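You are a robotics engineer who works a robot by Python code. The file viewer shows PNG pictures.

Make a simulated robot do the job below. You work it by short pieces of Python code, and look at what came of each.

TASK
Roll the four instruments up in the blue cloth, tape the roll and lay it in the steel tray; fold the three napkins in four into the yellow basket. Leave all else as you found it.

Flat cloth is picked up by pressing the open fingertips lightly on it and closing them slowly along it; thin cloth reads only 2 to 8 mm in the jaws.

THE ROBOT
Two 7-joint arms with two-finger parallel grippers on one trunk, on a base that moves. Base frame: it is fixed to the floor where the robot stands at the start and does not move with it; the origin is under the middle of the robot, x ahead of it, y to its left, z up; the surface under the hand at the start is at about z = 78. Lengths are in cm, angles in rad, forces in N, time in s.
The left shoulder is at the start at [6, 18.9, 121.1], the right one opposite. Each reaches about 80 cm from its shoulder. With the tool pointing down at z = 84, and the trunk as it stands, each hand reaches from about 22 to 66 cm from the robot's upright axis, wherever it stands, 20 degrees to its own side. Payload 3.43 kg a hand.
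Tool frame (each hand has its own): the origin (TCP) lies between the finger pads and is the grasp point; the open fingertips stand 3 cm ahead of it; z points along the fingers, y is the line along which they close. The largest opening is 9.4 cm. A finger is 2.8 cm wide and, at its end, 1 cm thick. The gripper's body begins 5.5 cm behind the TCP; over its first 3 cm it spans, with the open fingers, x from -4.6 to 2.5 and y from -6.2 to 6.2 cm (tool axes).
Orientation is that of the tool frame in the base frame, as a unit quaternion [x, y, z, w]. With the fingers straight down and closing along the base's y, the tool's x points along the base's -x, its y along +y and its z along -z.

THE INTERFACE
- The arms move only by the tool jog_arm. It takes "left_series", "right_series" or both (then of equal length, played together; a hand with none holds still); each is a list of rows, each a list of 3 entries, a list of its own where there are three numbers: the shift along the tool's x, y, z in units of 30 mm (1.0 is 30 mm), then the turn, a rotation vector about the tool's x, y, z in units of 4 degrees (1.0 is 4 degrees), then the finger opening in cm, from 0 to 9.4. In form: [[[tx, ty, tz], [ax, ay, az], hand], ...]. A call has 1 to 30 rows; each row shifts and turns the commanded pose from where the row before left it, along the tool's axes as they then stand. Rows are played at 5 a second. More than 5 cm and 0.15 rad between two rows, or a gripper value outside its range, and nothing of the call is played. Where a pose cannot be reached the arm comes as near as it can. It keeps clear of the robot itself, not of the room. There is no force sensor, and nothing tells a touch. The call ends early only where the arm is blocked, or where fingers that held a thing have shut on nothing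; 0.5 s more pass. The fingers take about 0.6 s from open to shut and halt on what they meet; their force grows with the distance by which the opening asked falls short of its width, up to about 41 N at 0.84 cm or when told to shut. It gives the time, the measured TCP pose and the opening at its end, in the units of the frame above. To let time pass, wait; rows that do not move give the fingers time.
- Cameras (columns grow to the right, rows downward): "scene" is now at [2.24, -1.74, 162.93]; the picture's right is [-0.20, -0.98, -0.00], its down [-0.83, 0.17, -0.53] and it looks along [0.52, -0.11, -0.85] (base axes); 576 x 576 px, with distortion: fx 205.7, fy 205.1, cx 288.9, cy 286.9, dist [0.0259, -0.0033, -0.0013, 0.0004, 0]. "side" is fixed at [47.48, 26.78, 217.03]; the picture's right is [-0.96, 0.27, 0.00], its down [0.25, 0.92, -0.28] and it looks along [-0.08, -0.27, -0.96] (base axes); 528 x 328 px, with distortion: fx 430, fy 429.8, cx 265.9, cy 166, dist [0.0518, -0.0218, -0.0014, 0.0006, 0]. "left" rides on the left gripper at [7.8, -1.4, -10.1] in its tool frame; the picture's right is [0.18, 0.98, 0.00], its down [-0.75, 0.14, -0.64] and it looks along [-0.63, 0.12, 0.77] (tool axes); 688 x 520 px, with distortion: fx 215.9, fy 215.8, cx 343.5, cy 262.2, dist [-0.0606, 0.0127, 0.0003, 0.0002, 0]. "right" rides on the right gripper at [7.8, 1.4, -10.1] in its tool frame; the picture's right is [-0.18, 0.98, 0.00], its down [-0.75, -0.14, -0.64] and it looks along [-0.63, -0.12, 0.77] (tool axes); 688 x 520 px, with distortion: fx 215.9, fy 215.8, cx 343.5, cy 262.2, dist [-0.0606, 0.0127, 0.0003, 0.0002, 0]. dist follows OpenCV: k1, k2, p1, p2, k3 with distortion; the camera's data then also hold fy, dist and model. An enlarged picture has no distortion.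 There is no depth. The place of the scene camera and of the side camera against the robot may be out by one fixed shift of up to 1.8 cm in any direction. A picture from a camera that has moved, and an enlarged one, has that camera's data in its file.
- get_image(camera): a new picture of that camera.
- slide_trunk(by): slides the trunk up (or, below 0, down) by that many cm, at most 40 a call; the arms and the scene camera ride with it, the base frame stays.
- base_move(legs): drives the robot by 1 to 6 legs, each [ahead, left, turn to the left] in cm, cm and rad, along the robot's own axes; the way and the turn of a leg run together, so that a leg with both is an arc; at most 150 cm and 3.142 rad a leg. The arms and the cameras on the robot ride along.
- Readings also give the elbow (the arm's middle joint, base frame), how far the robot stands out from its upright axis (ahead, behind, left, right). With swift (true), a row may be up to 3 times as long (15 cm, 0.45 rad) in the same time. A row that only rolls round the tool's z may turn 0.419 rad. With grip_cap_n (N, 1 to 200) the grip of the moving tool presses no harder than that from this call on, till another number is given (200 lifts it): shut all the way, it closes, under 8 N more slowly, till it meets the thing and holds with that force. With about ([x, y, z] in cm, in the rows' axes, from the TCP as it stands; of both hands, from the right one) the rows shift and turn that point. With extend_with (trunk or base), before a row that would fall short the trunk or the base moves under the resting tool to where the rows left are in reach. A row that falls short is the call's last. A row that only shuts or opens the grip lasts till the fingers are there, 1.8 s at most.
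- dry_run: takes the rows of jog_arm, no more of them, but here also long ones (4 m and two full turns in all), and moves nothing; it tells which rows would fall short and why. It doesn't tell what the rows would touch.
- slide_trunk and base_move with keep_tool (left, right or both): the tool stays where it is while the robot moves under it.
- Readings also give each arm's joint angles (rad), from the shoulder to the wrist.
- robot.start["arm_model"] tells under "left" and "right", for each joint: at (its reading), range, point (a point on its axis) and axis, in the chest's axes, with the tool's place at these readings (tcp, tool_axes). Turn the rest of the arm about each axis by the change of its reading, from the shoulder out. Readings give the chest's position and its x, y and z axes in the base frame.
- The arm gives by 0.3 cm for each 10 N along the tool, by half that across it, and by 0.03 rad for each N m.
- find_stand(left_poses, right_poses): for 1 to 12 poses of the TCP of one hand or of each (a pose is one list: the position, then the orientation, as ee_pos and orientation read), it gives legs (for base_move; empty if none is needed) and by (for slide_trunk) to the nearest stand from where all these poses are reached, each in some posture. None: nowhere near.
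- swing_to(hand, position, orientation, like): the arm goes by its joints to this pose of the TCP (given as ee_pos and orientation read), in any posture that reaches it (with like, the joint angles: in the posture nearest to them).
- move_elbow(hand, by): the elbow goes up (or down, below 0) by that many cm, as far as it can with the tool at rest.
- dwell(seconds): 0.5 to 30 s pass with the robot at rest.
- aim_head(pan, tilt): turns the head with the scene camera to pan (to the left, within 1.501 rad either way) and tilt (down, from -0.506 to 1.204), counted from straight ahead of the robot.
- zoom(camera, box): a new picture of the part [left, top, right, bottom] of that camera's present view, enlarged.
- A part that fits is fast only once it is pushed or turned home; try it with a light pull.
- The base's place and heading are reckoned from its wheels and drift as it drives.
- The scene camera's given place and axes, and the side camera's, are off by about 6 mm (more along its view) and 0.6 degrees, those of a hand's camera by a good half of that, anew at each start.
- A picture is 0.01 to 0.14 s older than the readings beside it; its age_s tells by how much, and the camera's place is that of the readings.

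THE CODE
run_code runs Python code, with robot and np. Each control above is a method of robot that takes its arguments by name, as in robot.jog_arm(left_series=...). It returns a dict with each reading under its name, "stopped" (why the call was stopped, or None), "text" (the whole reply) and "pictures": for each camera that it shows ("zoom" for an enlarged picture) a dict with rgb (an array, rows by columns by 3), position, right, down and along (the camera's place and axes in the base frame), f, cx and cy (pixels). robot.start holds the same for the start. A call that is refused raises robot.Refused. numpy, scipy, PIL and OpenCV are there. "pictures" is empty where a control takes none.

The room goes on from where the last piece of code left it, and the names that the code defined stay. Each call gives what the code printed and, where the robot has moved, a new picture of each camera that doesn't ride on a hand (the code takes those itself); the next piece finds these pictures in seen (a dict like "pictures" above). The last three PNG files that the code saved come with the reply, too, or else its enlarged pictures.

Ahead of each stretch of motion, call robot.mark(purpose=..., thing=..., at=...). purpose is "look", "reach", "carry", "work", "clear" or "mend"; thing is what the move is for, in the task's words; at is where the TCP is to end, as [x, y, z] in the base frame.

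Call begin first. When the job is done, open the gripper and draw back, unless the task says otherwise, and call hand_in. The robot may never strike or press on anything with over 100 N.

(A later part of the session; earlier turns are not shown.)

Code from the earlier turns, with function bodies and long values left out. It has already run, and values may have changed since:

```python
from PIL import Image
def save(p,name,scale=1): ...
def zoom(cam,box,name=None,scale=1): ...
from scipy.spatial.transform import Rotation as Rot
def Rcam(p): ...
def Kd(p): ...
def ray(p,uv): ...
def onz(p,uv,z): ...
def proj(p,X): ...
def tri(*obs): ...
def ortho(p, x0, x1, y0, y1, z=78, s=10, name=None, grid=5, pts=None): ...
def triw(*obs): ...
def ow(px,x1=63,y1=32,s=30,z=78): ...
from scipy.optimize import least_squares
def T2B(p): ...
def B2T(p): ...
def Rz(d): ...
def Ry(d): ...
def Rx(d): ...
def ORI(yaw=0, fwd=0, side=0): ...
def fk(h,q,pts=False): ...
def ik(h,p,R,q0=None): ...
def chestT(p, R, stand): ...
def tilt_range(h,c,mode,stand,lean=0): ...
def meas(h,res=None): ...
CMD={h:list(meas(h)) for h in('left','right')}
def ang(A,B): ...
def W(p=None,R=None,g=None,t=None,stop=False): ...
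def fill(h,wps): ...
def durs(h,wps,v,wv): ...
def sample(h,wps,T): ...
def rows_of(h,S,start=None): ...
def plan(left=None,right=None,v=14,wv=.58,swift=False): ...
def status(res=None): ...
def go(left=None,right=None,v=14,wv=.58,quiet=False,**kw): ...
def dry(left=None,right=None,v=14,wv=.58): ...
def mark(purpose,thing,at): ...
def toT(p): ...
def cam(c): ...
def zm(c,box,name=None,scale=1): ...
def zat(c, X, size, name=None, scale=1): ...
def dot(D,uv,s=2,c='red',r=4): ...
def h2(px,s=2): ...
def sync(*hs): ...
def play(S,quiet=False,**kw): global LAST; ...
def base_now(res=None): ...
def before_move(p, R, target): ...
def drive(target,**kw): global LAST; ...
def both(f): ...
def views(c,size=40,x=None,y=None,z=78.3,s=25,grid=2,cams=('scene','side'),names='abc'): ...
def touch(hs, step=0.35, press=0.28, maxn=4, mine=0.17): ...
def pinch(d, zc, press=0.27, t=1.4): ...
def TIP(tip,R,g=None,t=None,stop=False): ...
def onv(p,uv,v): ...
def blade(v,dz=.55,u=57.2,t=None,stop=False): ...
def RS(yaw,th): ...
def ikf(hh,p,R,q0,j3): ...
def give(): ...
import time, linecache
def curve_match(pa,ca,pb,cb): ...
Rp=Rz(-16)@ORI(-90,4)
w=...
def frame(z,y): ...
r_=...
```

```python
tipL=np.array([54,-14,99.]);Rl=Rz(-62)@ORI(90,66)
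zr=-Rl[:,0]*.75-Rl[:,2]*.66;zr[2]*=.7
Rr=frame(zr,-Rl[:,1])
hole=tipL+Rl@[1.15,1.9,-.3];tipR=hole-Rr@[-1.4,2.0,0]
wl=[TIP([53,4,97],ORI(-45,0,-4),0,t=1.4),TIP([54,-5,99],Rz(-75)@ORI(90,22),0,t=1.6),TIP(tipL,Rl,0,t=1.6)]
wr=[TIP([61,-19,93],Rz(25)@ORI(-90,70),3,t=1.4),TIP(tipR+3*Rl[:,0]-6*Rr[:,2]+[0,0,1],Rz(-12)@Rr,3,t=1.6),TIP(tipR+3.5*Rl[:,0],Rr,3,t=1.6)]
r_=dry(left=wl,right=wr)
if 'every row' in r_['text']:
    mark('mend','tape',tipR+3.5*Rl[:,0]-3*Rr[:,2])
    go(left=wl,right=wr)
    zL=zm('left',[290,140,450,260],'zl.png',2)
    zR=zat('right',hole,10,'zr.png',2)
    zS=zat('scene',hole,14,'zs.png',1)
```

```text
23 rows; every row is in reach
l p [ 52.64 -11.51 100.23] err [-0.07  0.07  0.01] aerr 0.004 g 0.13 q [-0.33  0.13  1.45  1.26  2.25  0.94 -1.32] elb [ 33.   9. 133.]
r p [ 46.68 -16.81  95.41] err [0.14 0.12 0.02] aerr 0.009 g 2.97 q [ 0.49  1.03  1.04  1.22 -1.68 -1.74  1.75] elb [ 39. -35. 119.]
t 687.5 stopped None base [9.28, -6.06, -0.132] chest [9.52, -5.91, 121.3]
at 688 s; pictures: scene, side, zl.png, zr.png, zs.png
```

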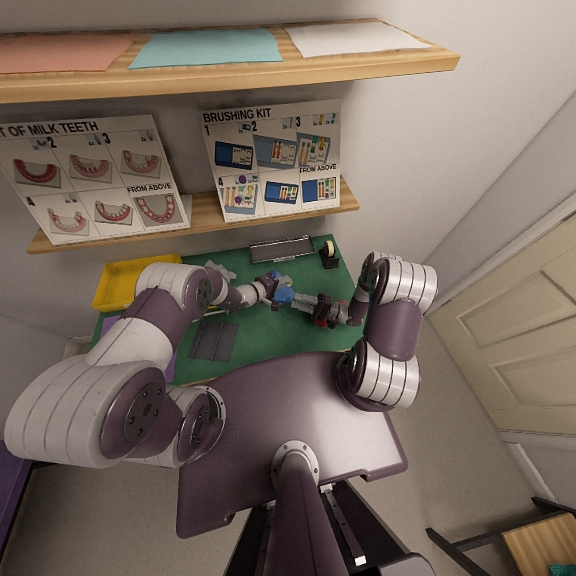

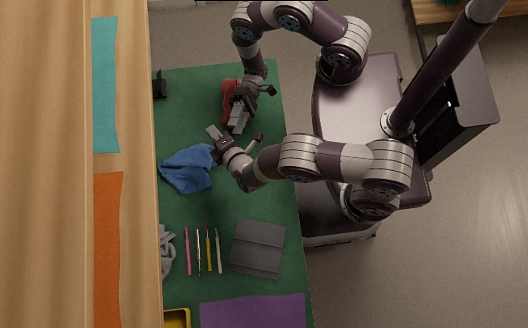

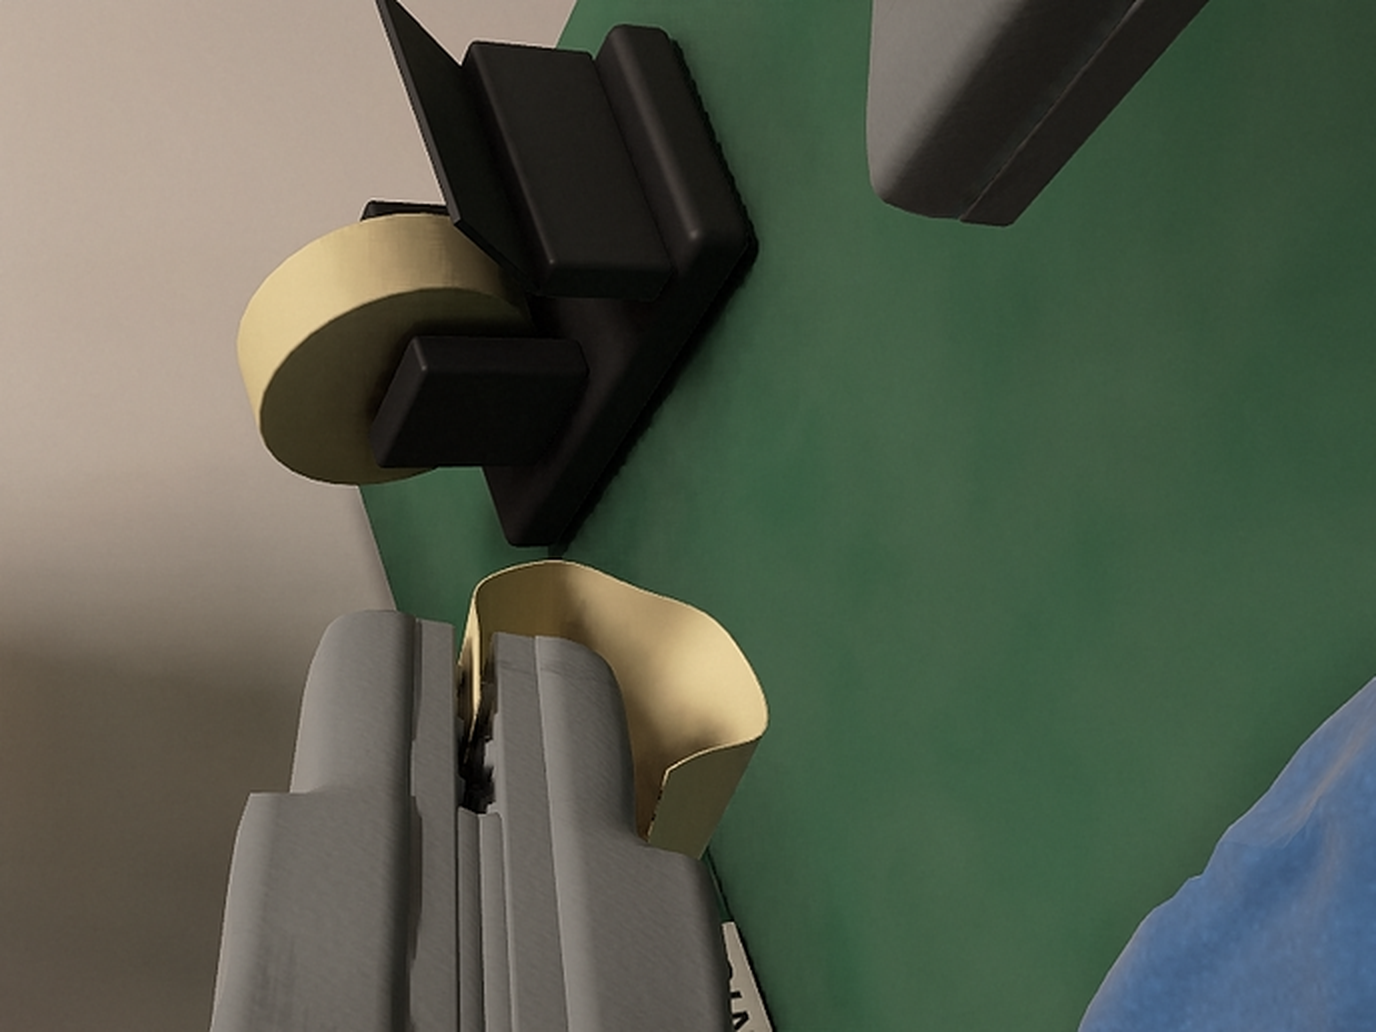

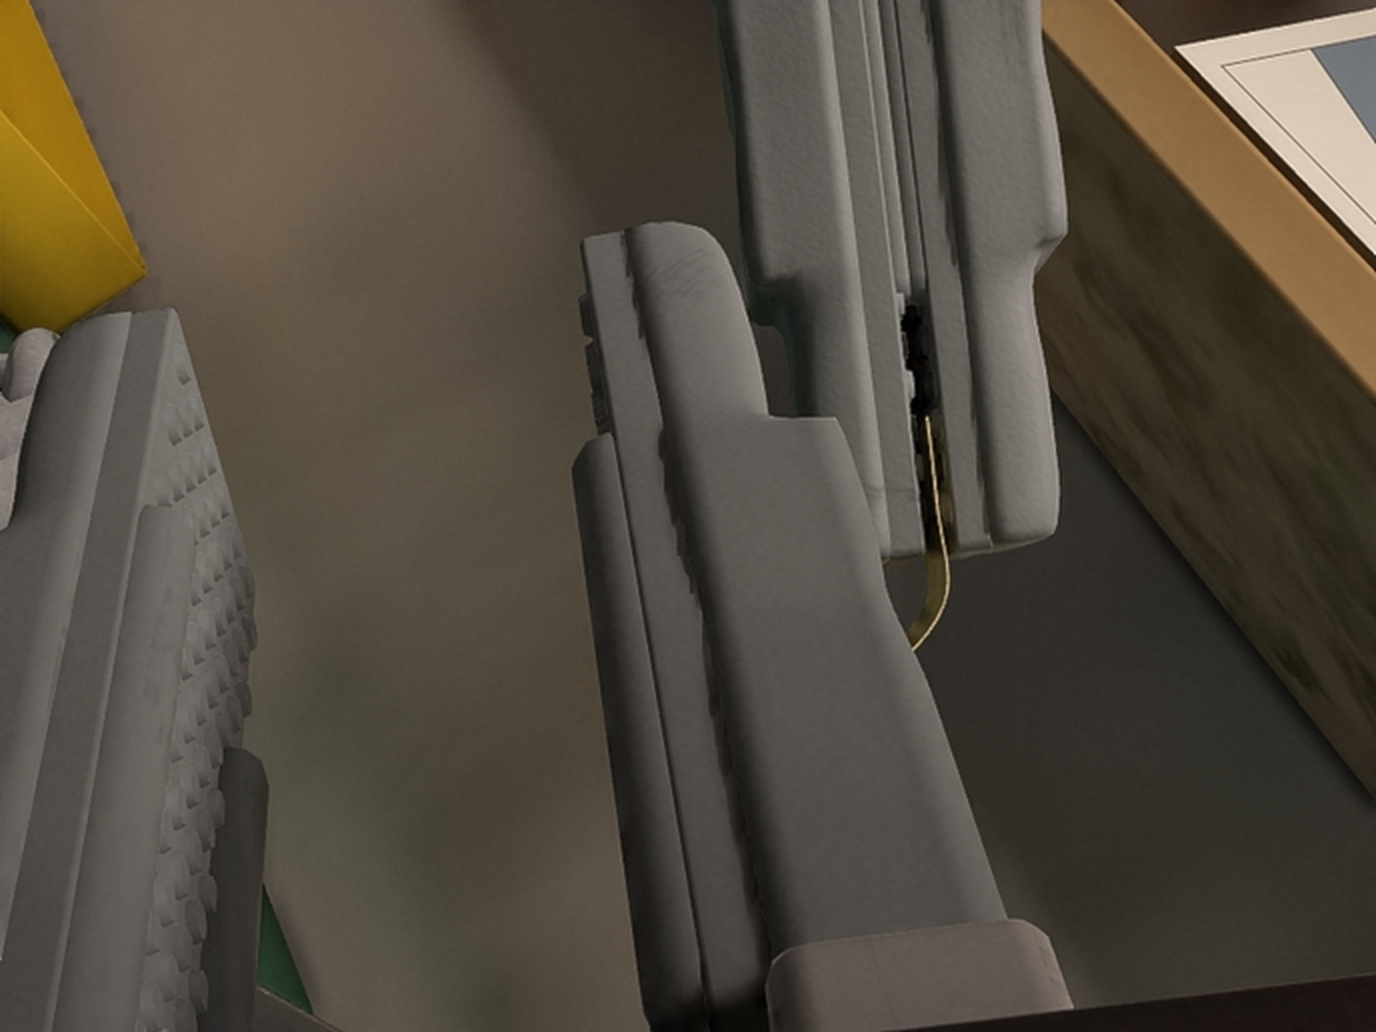

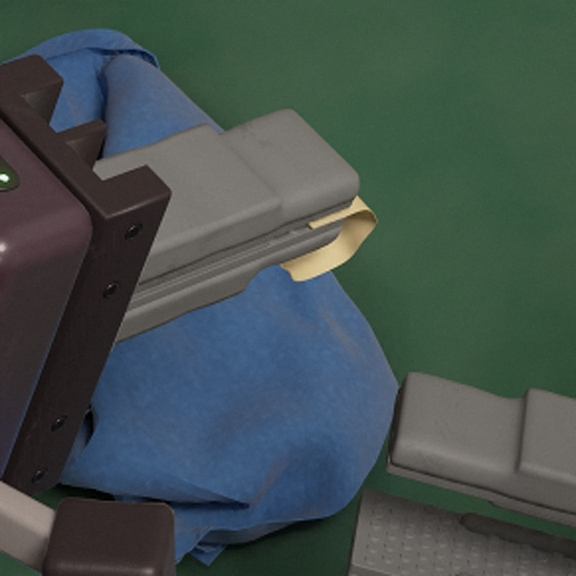

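```python
pl,Rl0,gl=meas('left');pr,Rr0,gr=meas('right')
px=lambda p,X:(proj(p,X)*2+.5).ravel()
oL=np.mean([np.array((453,623))-px(zL,pl+Rl0@[1.4,-.18,3]),np.array((496,632))-px(zL,pl+Rl0@[1.4,.18,3])],0)
a=np.array((582,240))-px(zR,pr+Rr0@[1.4,gr/2+.1,3]);b=np.array((175,310))-px(zR,pr+Rr0@[1.4,-gr/2-.1,3]);oR=(a+b)/2
print(oL,a,b)
def f(d):
    return np.r_[px(zL,pr+d+Rr0@[-1.4,gr/2+.1,3])+oL-(1015,224),px(zR,pl-d+Rl0@[1.4,.18,3])+oR-(922,555),px(zR,pl-d+Rl0@[1.4,-.18,3])+oR-(955,552)]
s=least_squares(f,np.zeros(3));dLR=s.x;print('right true = told +',dLR.round(2),s.fun.round())
for n,q in [('end',(667,770)),('kink',(765,730)),('k2',(745,655)),('k3',(690,607)),('top',(555,560)),('fo',(630,740)),('fo2',(610,665))]:
    d=Rl0.T@ray(zL,h2(np.array(q)-oL))[0];o=Rl0.T@(zL['position']-pl);print(n,(o+d*(1.3-o[0])/d[0]).round(2))
for y in (.1,1.1): print('right corner in left frame',(Rl0.T@(pr+dLR+Rr0@[-1.4,gr/2+y,3]-pl)).round(2))
print((Rl0.T@Rr0).round(2))
```

```text
[-30.5815556    6.63321957] [ 4.4390883  56.52120624] [20.70799885 53.20763834]
right true = told + [-0.6  -0.19 -0.61] [-19.  -9.  12.   4.  17.   3.]
end [1.3  1.44 1.43]
kink [1.3  2.33 2.3 ]
k2 [1.3  2.34 3.56]
k3 [1.3  1.95 4.3 ]
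top [1.3  0.78 4.78]
fo [1.3  1.19 1.79]
fo2 [1.3  1.13 2.96]
right corner in left frame [5.07 2.88 2.94]
right corner in left frame [5.01 1.88 2.89]
[[ 0.64 -0.07 -0.77]
 [-0.01 -1.    0.08]
 [-0.77 -0.05 -0.64]]
at 688 s; pictures: none, as the robot has not moved
```

```python
def corner_to(c,g=3):
    # right TCP command that puts the upper finger's leading corner (mid thickness) at c in the left tool frame
    pl,Rl0,_=meas('left');e=meas('right')[0]-CMD['right'][0]
    return pl+Rl0@np.array(c)-Rr@[-1.4,g/2+.6,3]-dLR-e
go(right=[W(corner_to([2.3,1.55,3.3]),Rr,3,t=1.0)],quiet=True)
zL=zm('left',[310,160,420,245],'zl.png',2)
zS=zat('scene',hole,9,'zs.png',1)
```

```text
at 689 s; pictures: scene, side, zl.png, zs.png
```

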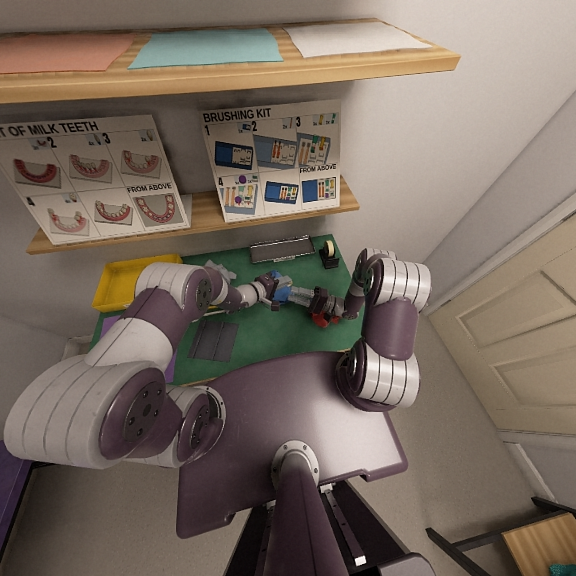

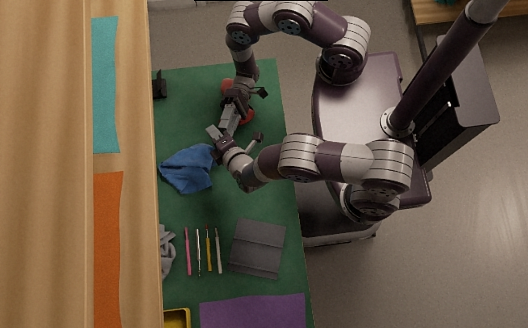

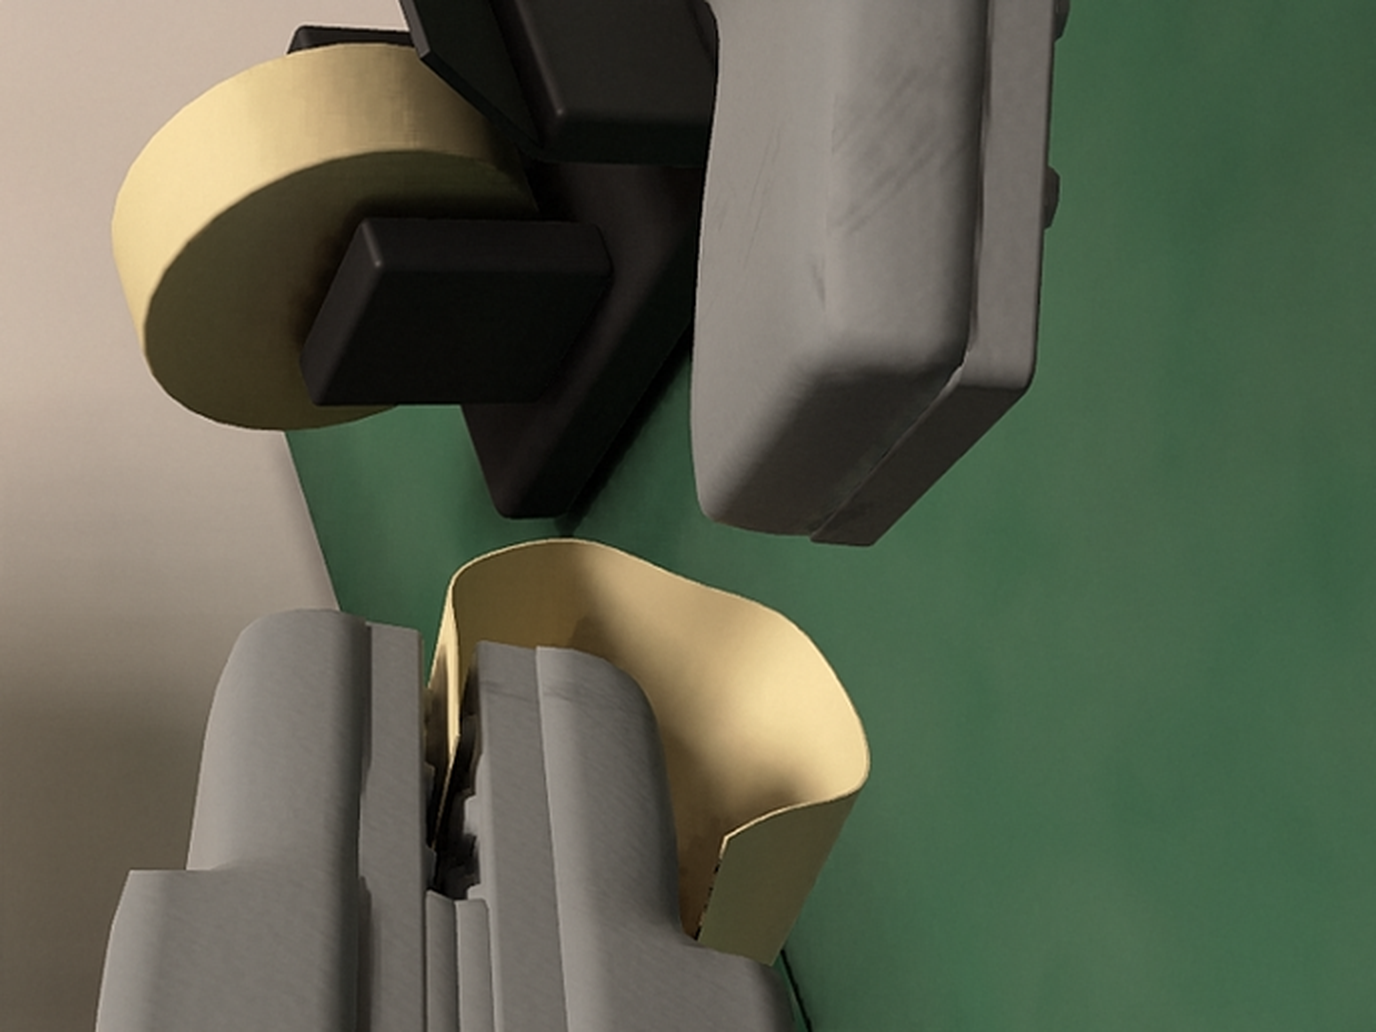

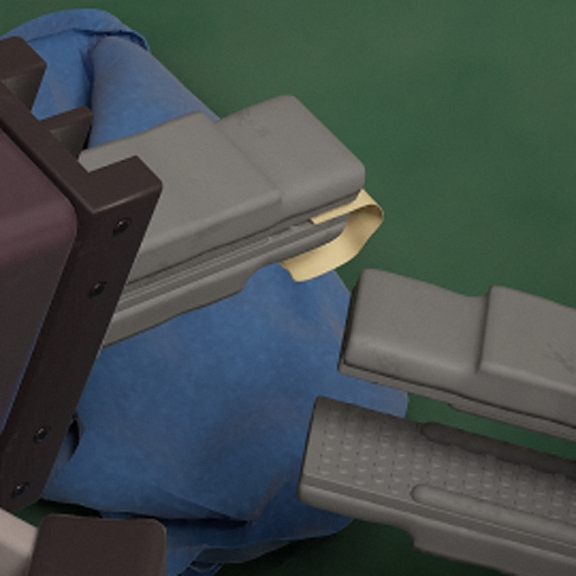

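```python
pl,Rl0,gl=meas('left');pr,Rr0,gr=meas('right')
oL=np.mean([np.array((421,631))-px(zL,pl+Rl0@[1.4,-.18,3]),np.array((478,641))-px(zL,pl+Rl0@[1.4,.18,3])],0);print(oL)
def inL(q,x):
    d=Rl0.T@ray(zL,h2(np.array(q)-oL))[0];o=Rl0.T@(zL['position']-pl);return (o+d*(x-o[0])/d[0]).round(2)
for x in (2.3,2.5,2.7): print(x,inL((875,545),x),inL((705,522),x))
for n,q in [('end',(725,838)),('kink',(868,775)),('k2',(840,680)),('k3',(770,607)),('top',(565,540)),('fo',(665,760))]: print(n,inL(q,1.6 if n!='fo' else 1.3))
print((Rl0.T@(pr+dLR+Rr0@[-1.4,gr/2+.1,3]-pl)).round(2))
for c in [(1.4,2.2,2.6),(.7,2.25,2.6)]: print(px(zL,pl+Rl0@np.array(c))+oL)
```

```text
[-42.96232139  11.13131371]
2.3 [2.3  2.21 3.13] [2.3  1.23 3.03]
2.5 [2.5  2.07 2.64] [2.5  1.13 2.55]
2.7 [2.7  1.93 2.16] [2.7  1.02 2.06]
end [1.6  1.31 0.9 ]
kink [1.6  2.19 1.81]
k2 [1.6  2.18 2.88]
k3 [1.6  1.88 3.67]
top [1.6  0.68 4.09]
fo [1.3  1.19 2.17]
[2.3  2.08 3.4 ]
[838.70609372 735.7108573 ]
[810.91606557 844.54096906]
at 689 s; pictures: none, as the robot has not moved
```

```python
p0=CMD['right'][0].copy();c0=np.array([2.45,2.1,2.8])
to=lambda c:p0+Rl0@(np.array(c)-c0)
go(right=[W(to([2.05,1.78,3.25]),Rr,3,t=.6,stop=True),W(to([1.15,1.78,3.25]),Rr,3,t=.8,stop=True),W(to([1.0,2.35,3.05]),Rr,3,t=.6)],quiet=True);print(give())
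zL=zm('left',[310,160,420,245],'zl.png',2)
zS=zat('scene',hole,9,'zs.png',1)
```

```text
([array([-0.08,  0.1 , -0.03]), array([ 0.15,  0.08, -0.02])], 0.13, 2.97)
at 691 s; pictures: scene, side, zl.png, zs.png
```

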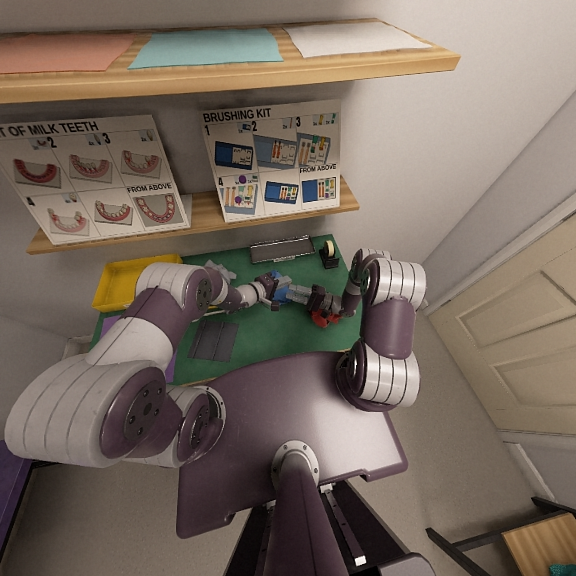

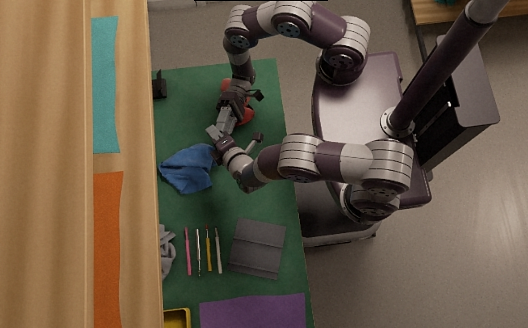

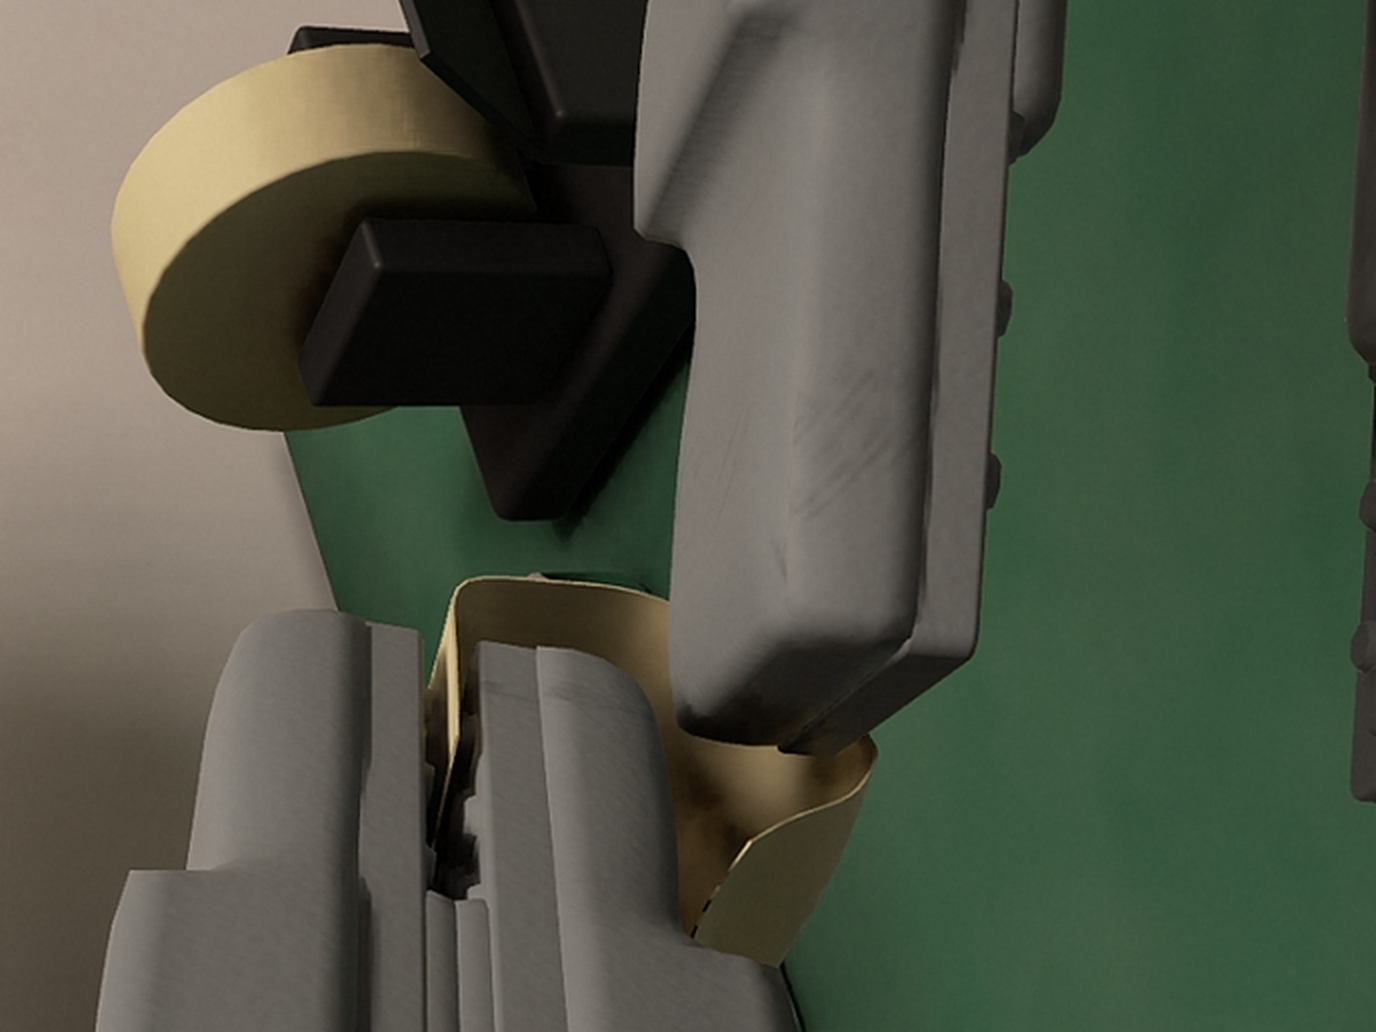

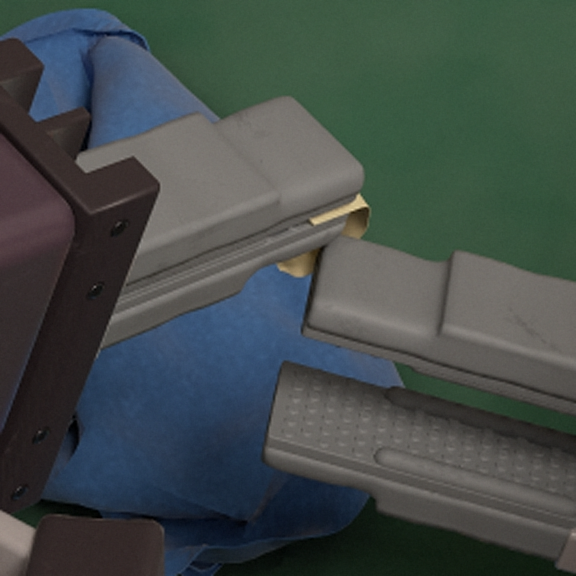

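```python
go(right=[W(to([0.3,2.45,3.3]),Rr,3,t=.8),W(to([-.3,2.7,4.6]),Rr,3,t=1.0)],quiet=True);print(give())
zL=zm('left',[300,150,420,245],'zl.png',2)
zS=zat('scene',hole,9,'zs.png',1)
zR=zat('right',hole,9,'zr.png',2)
```

```text
([array([-0.05,  0.08, -0.02]), array([0.15, 0.08, 0.  ])], 0.13, 2.97)
at 693 s; pictures: scene, side, zl.png, zs.png, zr.png
```

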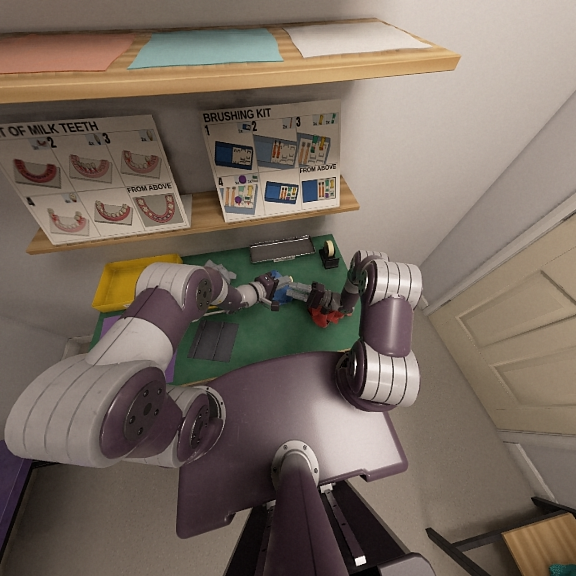

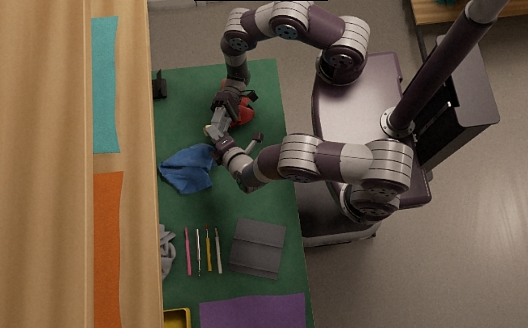

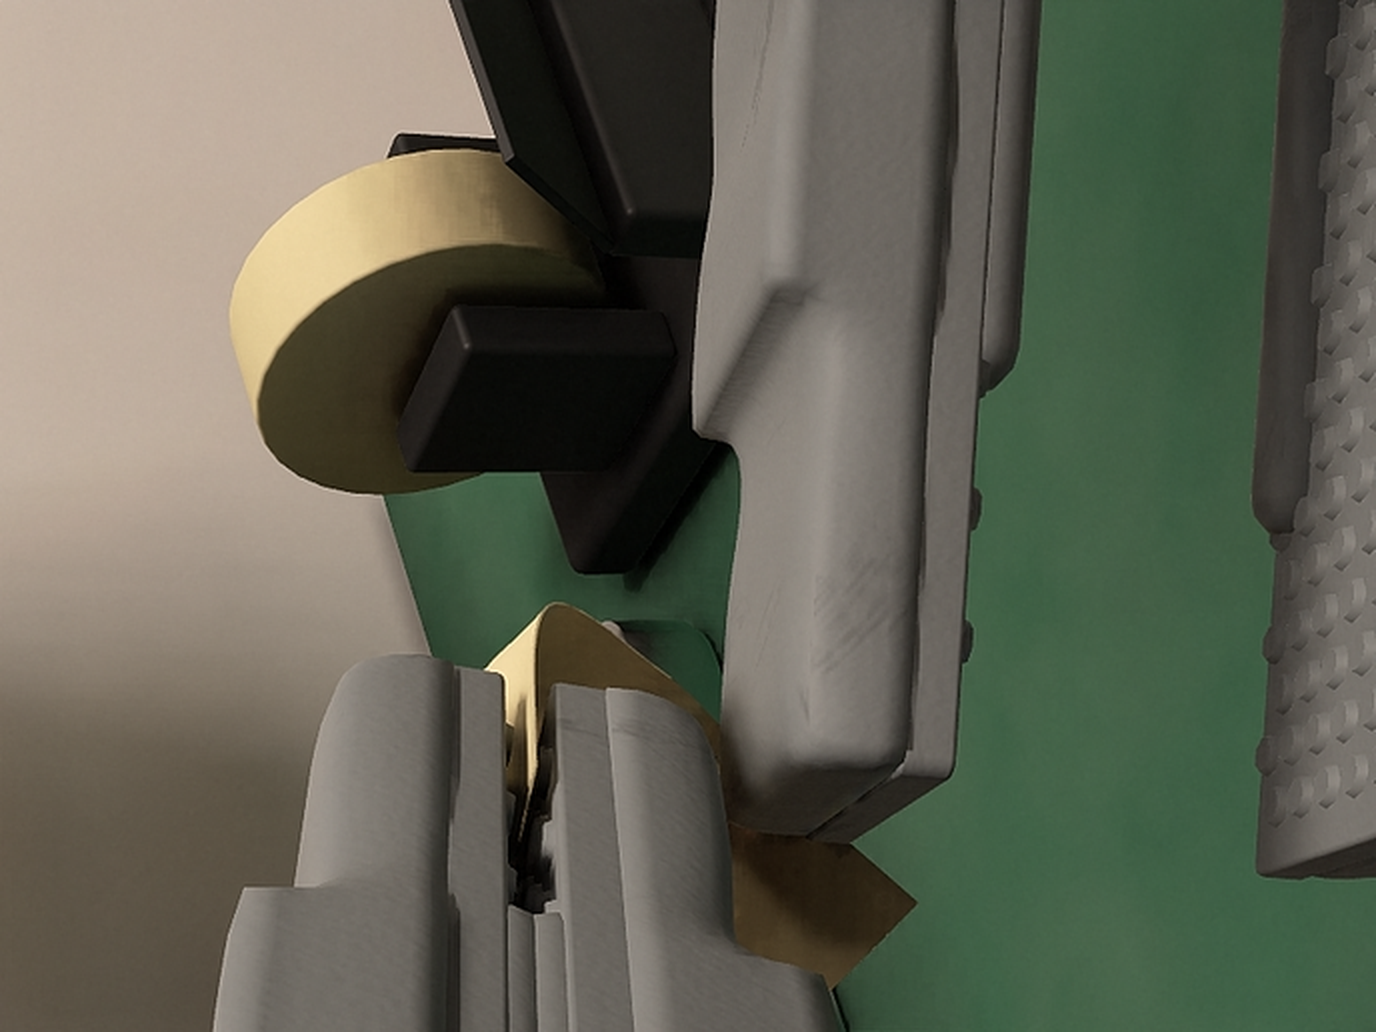

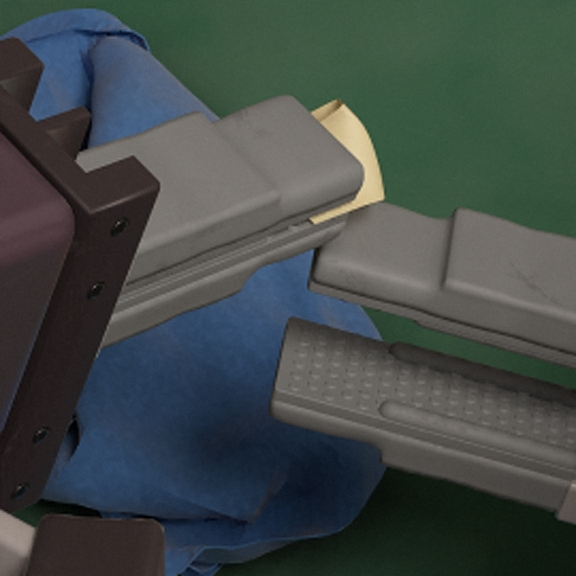

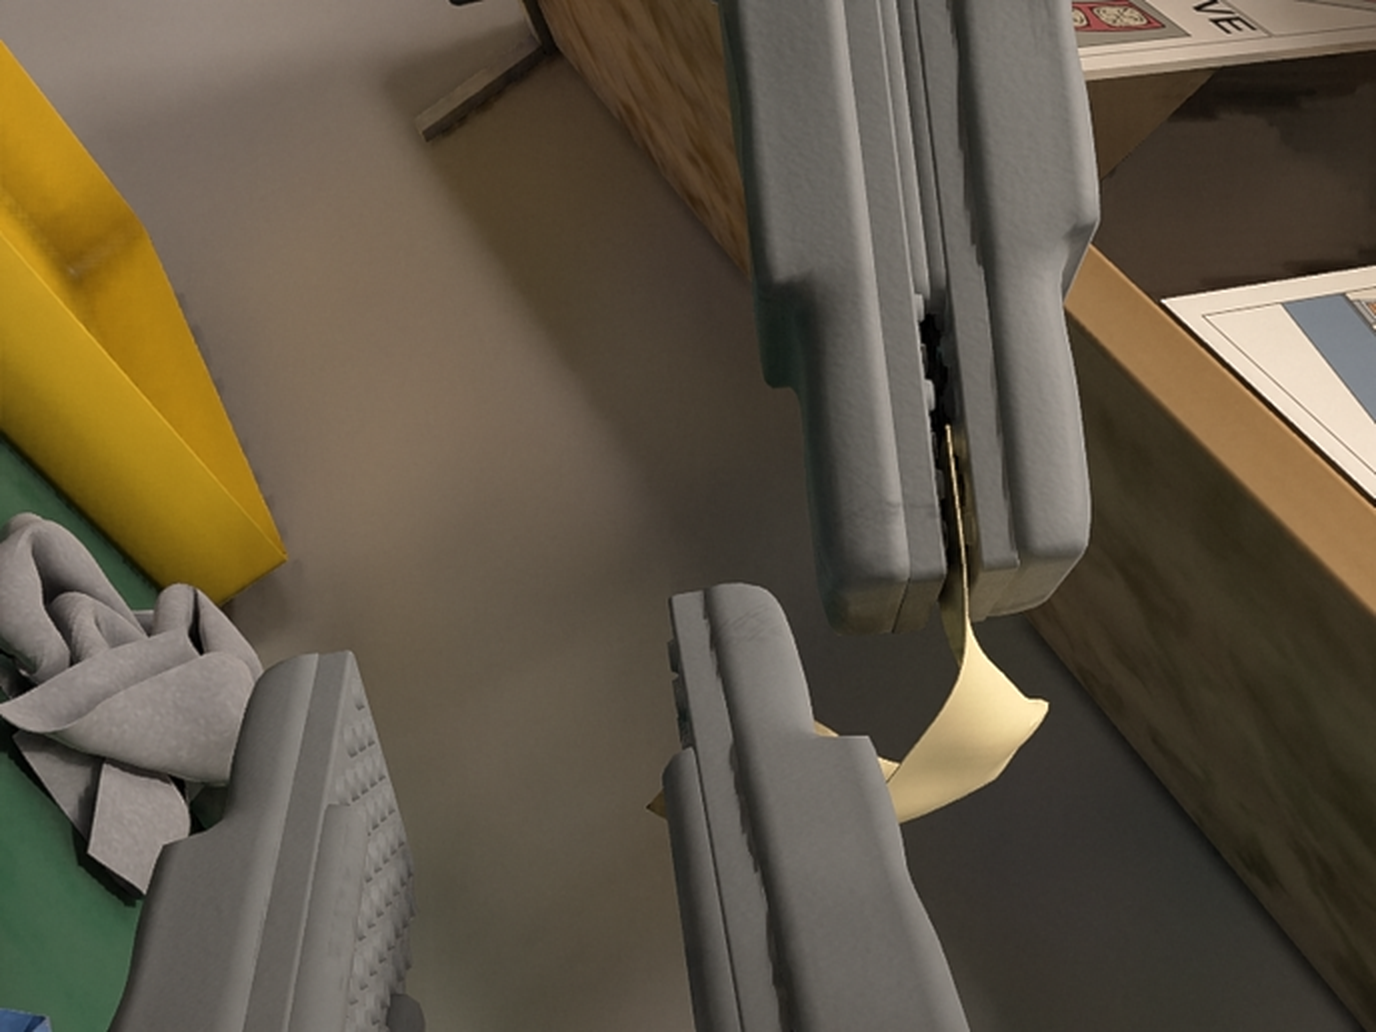

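```python
go(right=[W(to([1.5,3.3,5.6]),Rr,3,t=1.0),W(to([4,3.8,6.5]),Rr,3,t=.8)],quiet=True);print(give())
zL=zm('left',[300,150,440,255],'zl.png',2)
zS=zat('scene',hole,11,'zs.png',1)
zR=zat('right',hole+[.7,-1.5,-1],11,'zr.png',2)
```

```text
([array([-0.06,  0.08, -0.01]), array([ 0.11,  0.07, -0.01])], 0.13, 2.97)
at 695 s; pictures: scene, side, zl.png, zs.png, zr.png
```

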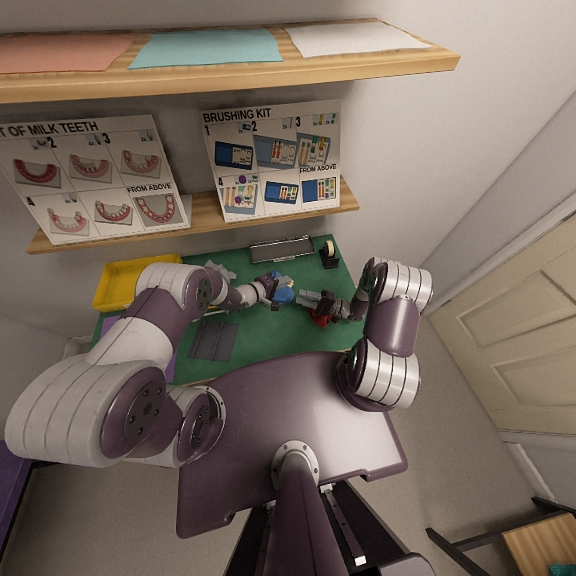

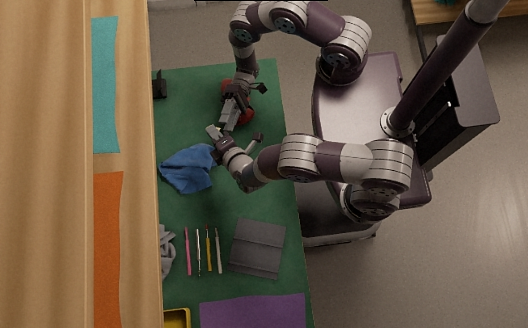

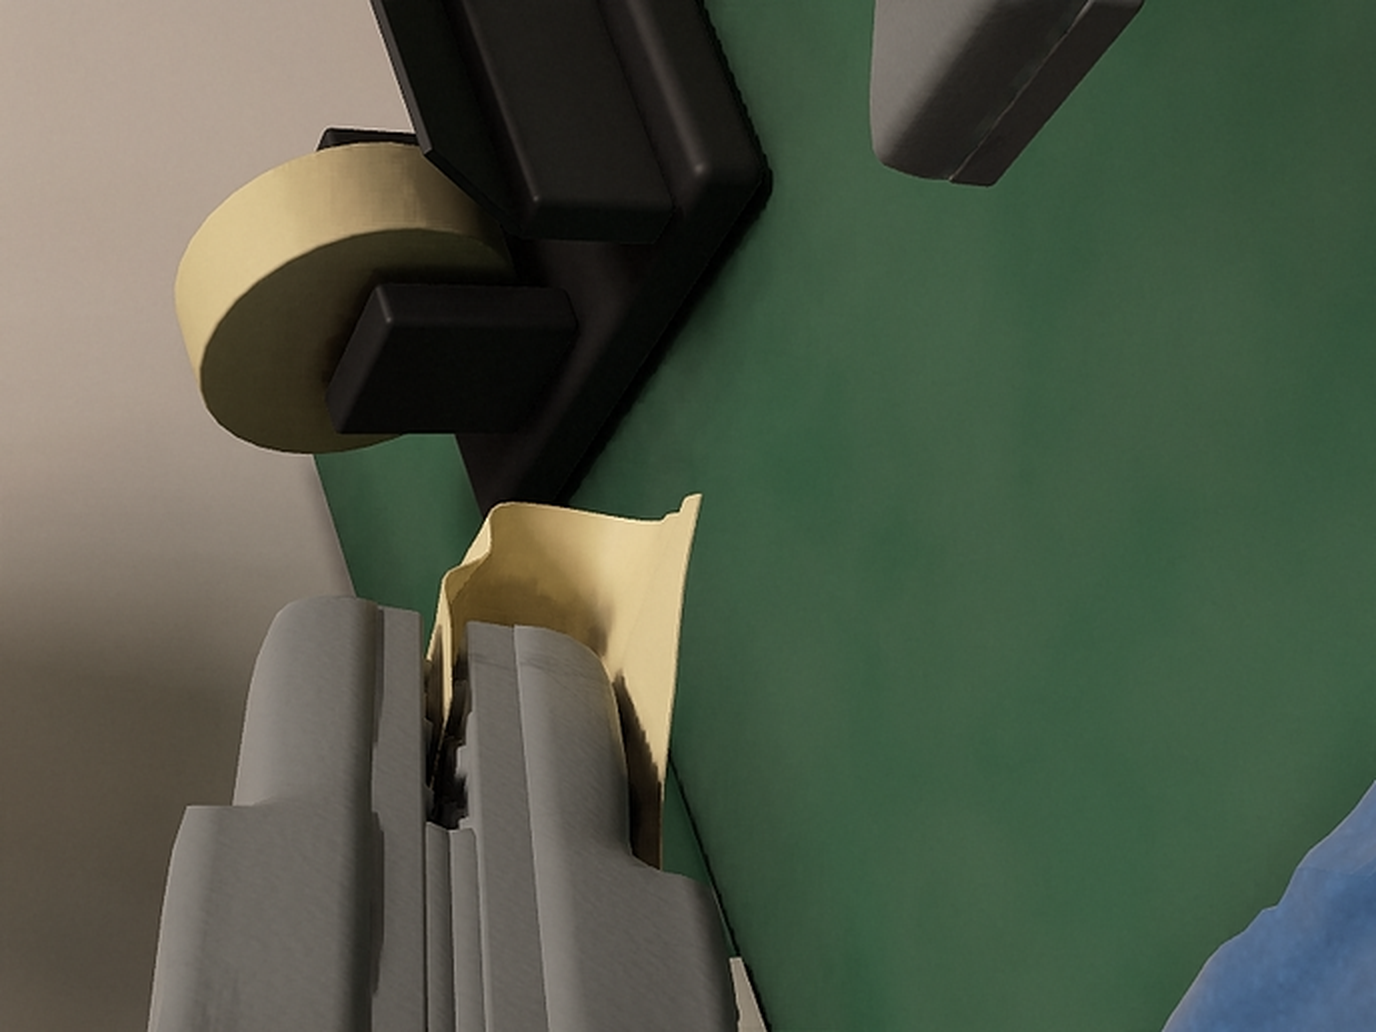

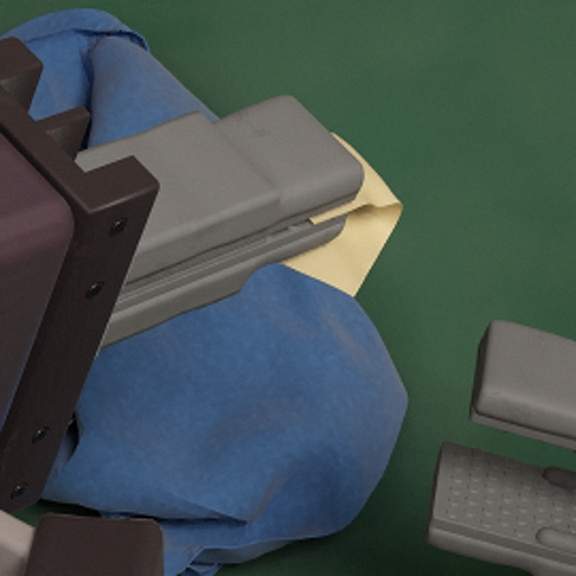

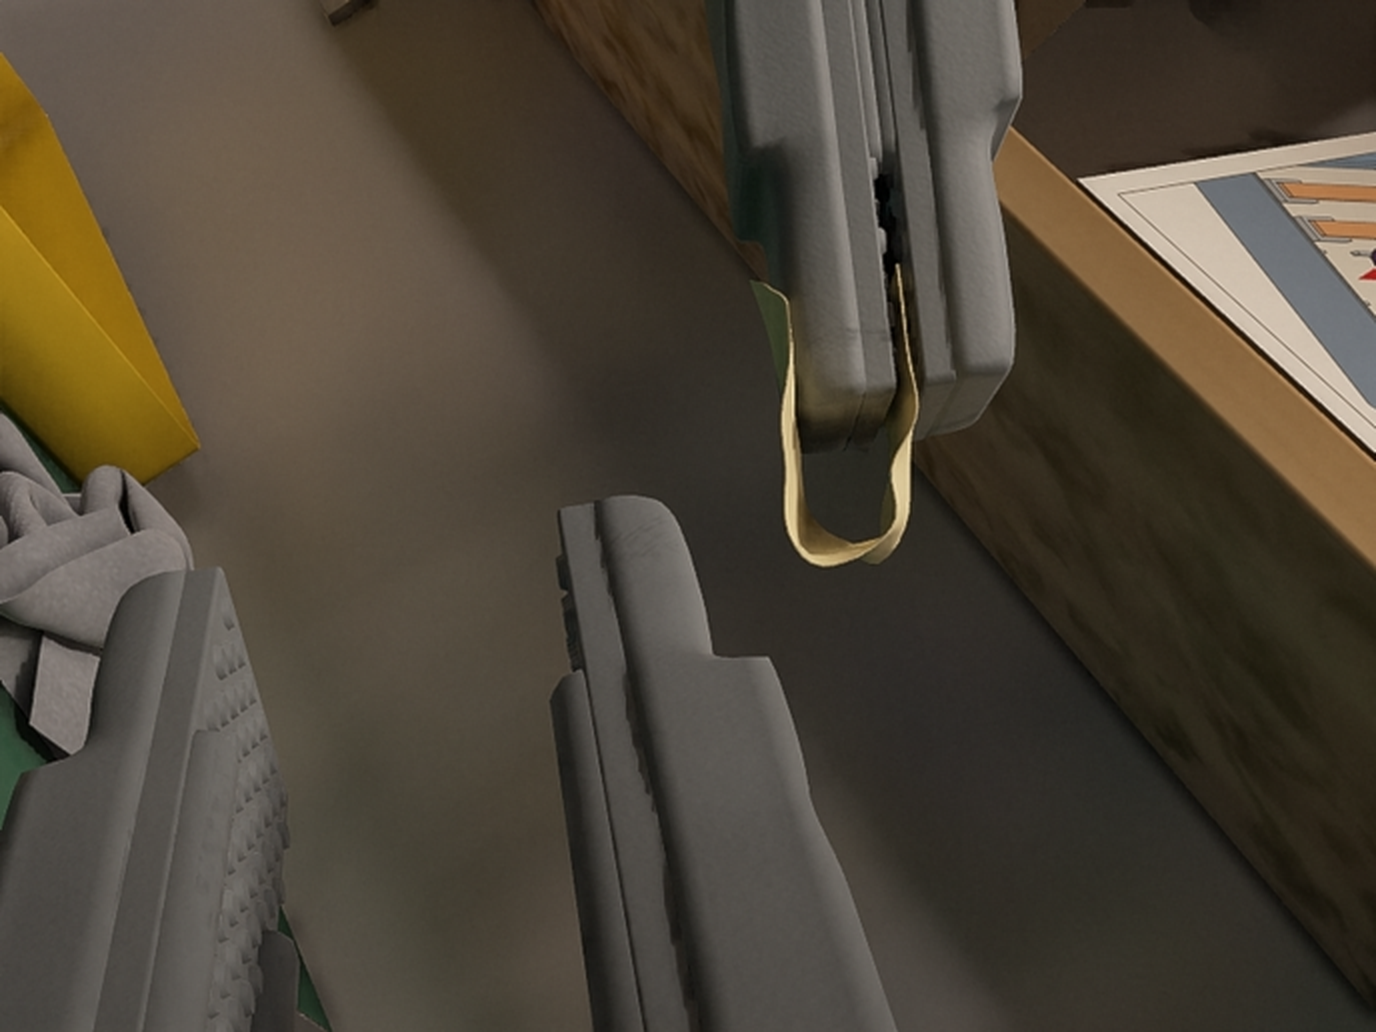

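```python
pl,Rl0,gl=meas('left');pr,Rr0,gr=meas('right')
oL=np.mean([np.array((419,612))-px(zL,pl+Rl0@[1.4,-.18,3]),np.array((467,622))-px(zL,pl+Rl0@[1.4,.18,3])],0)
def inLy(q,y):
    d=Rl0.T@ray(zL,h2(np.array(q)-oL))[0];o=Rl0.T@(zL['position']-pl);return (o+d*(y-o[1])/d[1]).round(2)
for x in (2.6,2.9,3.2): print(inL((700,495),x))
oS=np.array((347,212))-proj(zS,pl+Rl0@[1.4,.18,3]).ravel()
for n,a,b in [('corner',(700,495),(355,297)),('apex',(497,505),(402,205)),('endedge',(678,680),(300,272))]:
    X,res=tri((zL,h2(np.array(a)-oL)),(zS,np.array(b)-oS));print(n,(Rl0.T@(X-pl)).round(2),res)
Rr2=Rr@Rz(180)
def hinge(p,R,ang,n=np.array([.95,0,.316]),c=np.array([0,.65,4.0]),ext=0):
    # pose (table frame) after turning about the fold line of the tape, given in the left tool frame
    Q=Rl0@Rot.from_rotvec(n/np.linalg.norm(n)*np.radians(ang)).as_matrix()@Rl0.T;C=pl+Rl0@c
    a=Q@Rl0@np.array([.6,0,-.8])
    return C+Q@(p-C)+ext*a,Q@R
tipG=pl+Rl0@[2.5,1.35,1.47]-dLR
for ang in (90,180): p_,R_=hinge(tipG,Rr2,ang);print(ang,(Rl0.T@(p_+dLR-pl)).round(2),(Rl0.T@R_).round(2).tolist())
w=[W(CMD['right'][0],Rr@Rz(-90),2,t=1.2),W(CMD['right'][0],Rr@Rz(-179),1.6,t=1.2),TIP(tipG,Rr2,1.6,t=1)]+[TIP(*hinge(tipG,Rr2,a,ext=a/180),0,t=1) for a in (45,90,135,180)]
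r_=dry(right=w)
```

```text
[2.6  1.49 2.95]
[2.9  1.31 2.19]
[3.2  1.13 1.43]
corner [2.81 1.39 2.49] [0.03 0.03]
apex [1.56 0.43 4.73] [0.03 0.03]
endedge [1.72 1.43 1.84] [0.08 0.08]
90 [1.48 4.38 4.54] [[-0.35, -0.25, -0.9], [-0.93, -0.03, 0.37], [-0.12, 0.97, -0.22]]
180 [0.52 1.15 7.41] [[-0.06, 0.08, -1.0], [0.0, -1.0, -0.08], [-1.0, -0.01, 0.06]]
Traceback (most recent call last):
  File "code207", line 18, in <module>
    r_=dry(right=w)
  File "code11", line 84, in dry
    S=plan(left,right,v,wv);n=len(next(iter(S.values())))
  File "code11", line 52, in plan
    S[h],k=sample(h,ws[h],T[h])
           ~~~~~~^^^^^^^^^^^^^^
  File "code11", line 24, in sample
    A=np.r_[0,np.cumsum([ang(Rs[i],Rs[i+1]) for i in range(len(wps))])]
                         ~~~^^^^^^^^^^^^^^^
TypeError: 'int' object is not callable
at 695 s; pictures: none, as the robot has not moved
```

```python
src=''.join(linecache.cache['code11'][2])
print([l for l in src.splitlines() if l.startswith('def ')])
exec([l for l in src.splitlines() if l.startswith('def ang')][0])
corner=np.array([2.81,1.39,2.49])
tipG=pl+Rl0@[2.45,1.39,1.55]-dLR
for a_ in (0,90,180): p_,R_=hinge(tipG,Rr2,a_);print(a_,(Rl0.T@(p_+dLR-pl)).round(2))
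w=[W(CMD['right'][0],Rr@Rz(-90),2,t=1.2),W(CMD['right'][0],Rr@Rz(-179),1.6,t=1.2),TIP(tipG,Rr2,1.6,t=1)]+[TIP(*hinge(tipG,Rr2,a_,ext=a_/180),0,t=1) for a_ in (45,90,135,180)]
r_=dry(right=w)
```

```text
['def meas(h,res=None):', 'def ang(A,B): return np.linalg.norm(Rot.from_matrix(A.T@B).as_rotvec())', 'def W(p=None,R=None,g=None,t=None,stop=False): return dict(p=p,R=R,g=g,t=t,stop=stop)', 'def fill(h,wps):', 'def durs(h,wps,v,wv):', 'def sample(h,wps,T):', 'def rows_of(h,S,start=None):', 'def plan(left=None,right=None,v=14,wv=.58,swift=False):', 'def status(res=None):', 'def play(S,quiet=False,**kw):', 'def go(left=None,right=None,v=14,wv=.58,quiet=False,**kw):', 'def dry(left=None,right=None,v=14,wv=.58):', 'def mark(purpose,thing,at): robot.mark(purpose=purpose,thing=thing,at=[round(float(x),1) for x in T2B(at)])', 'def toT(p):', "def cam(c): return toT(robot.get_image(camera=c)['pictures'][c])", 'def zm(c,box,name=None,scale=1): return toT(zoom(c,box,name,scale))', 'def zat(c,X,size,name=None,scale=1):']
0 [2.45 1.39 1.55]
90 [1.45 4.29 4.57]
180 [0.53 1.11 7.32]
54 rows; right hand would fall short: row 25, 26, 27, 28, 29, 30 (row 25: joint 3, 7 at its end (1 is at the shoulder); short by 0.2 cm and 0.122 rad; another posture of the arm reaches the last pose; with extend_with the robot looks for a place from which the rows are in reach)
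at 695 s; pictures: scene, side
```

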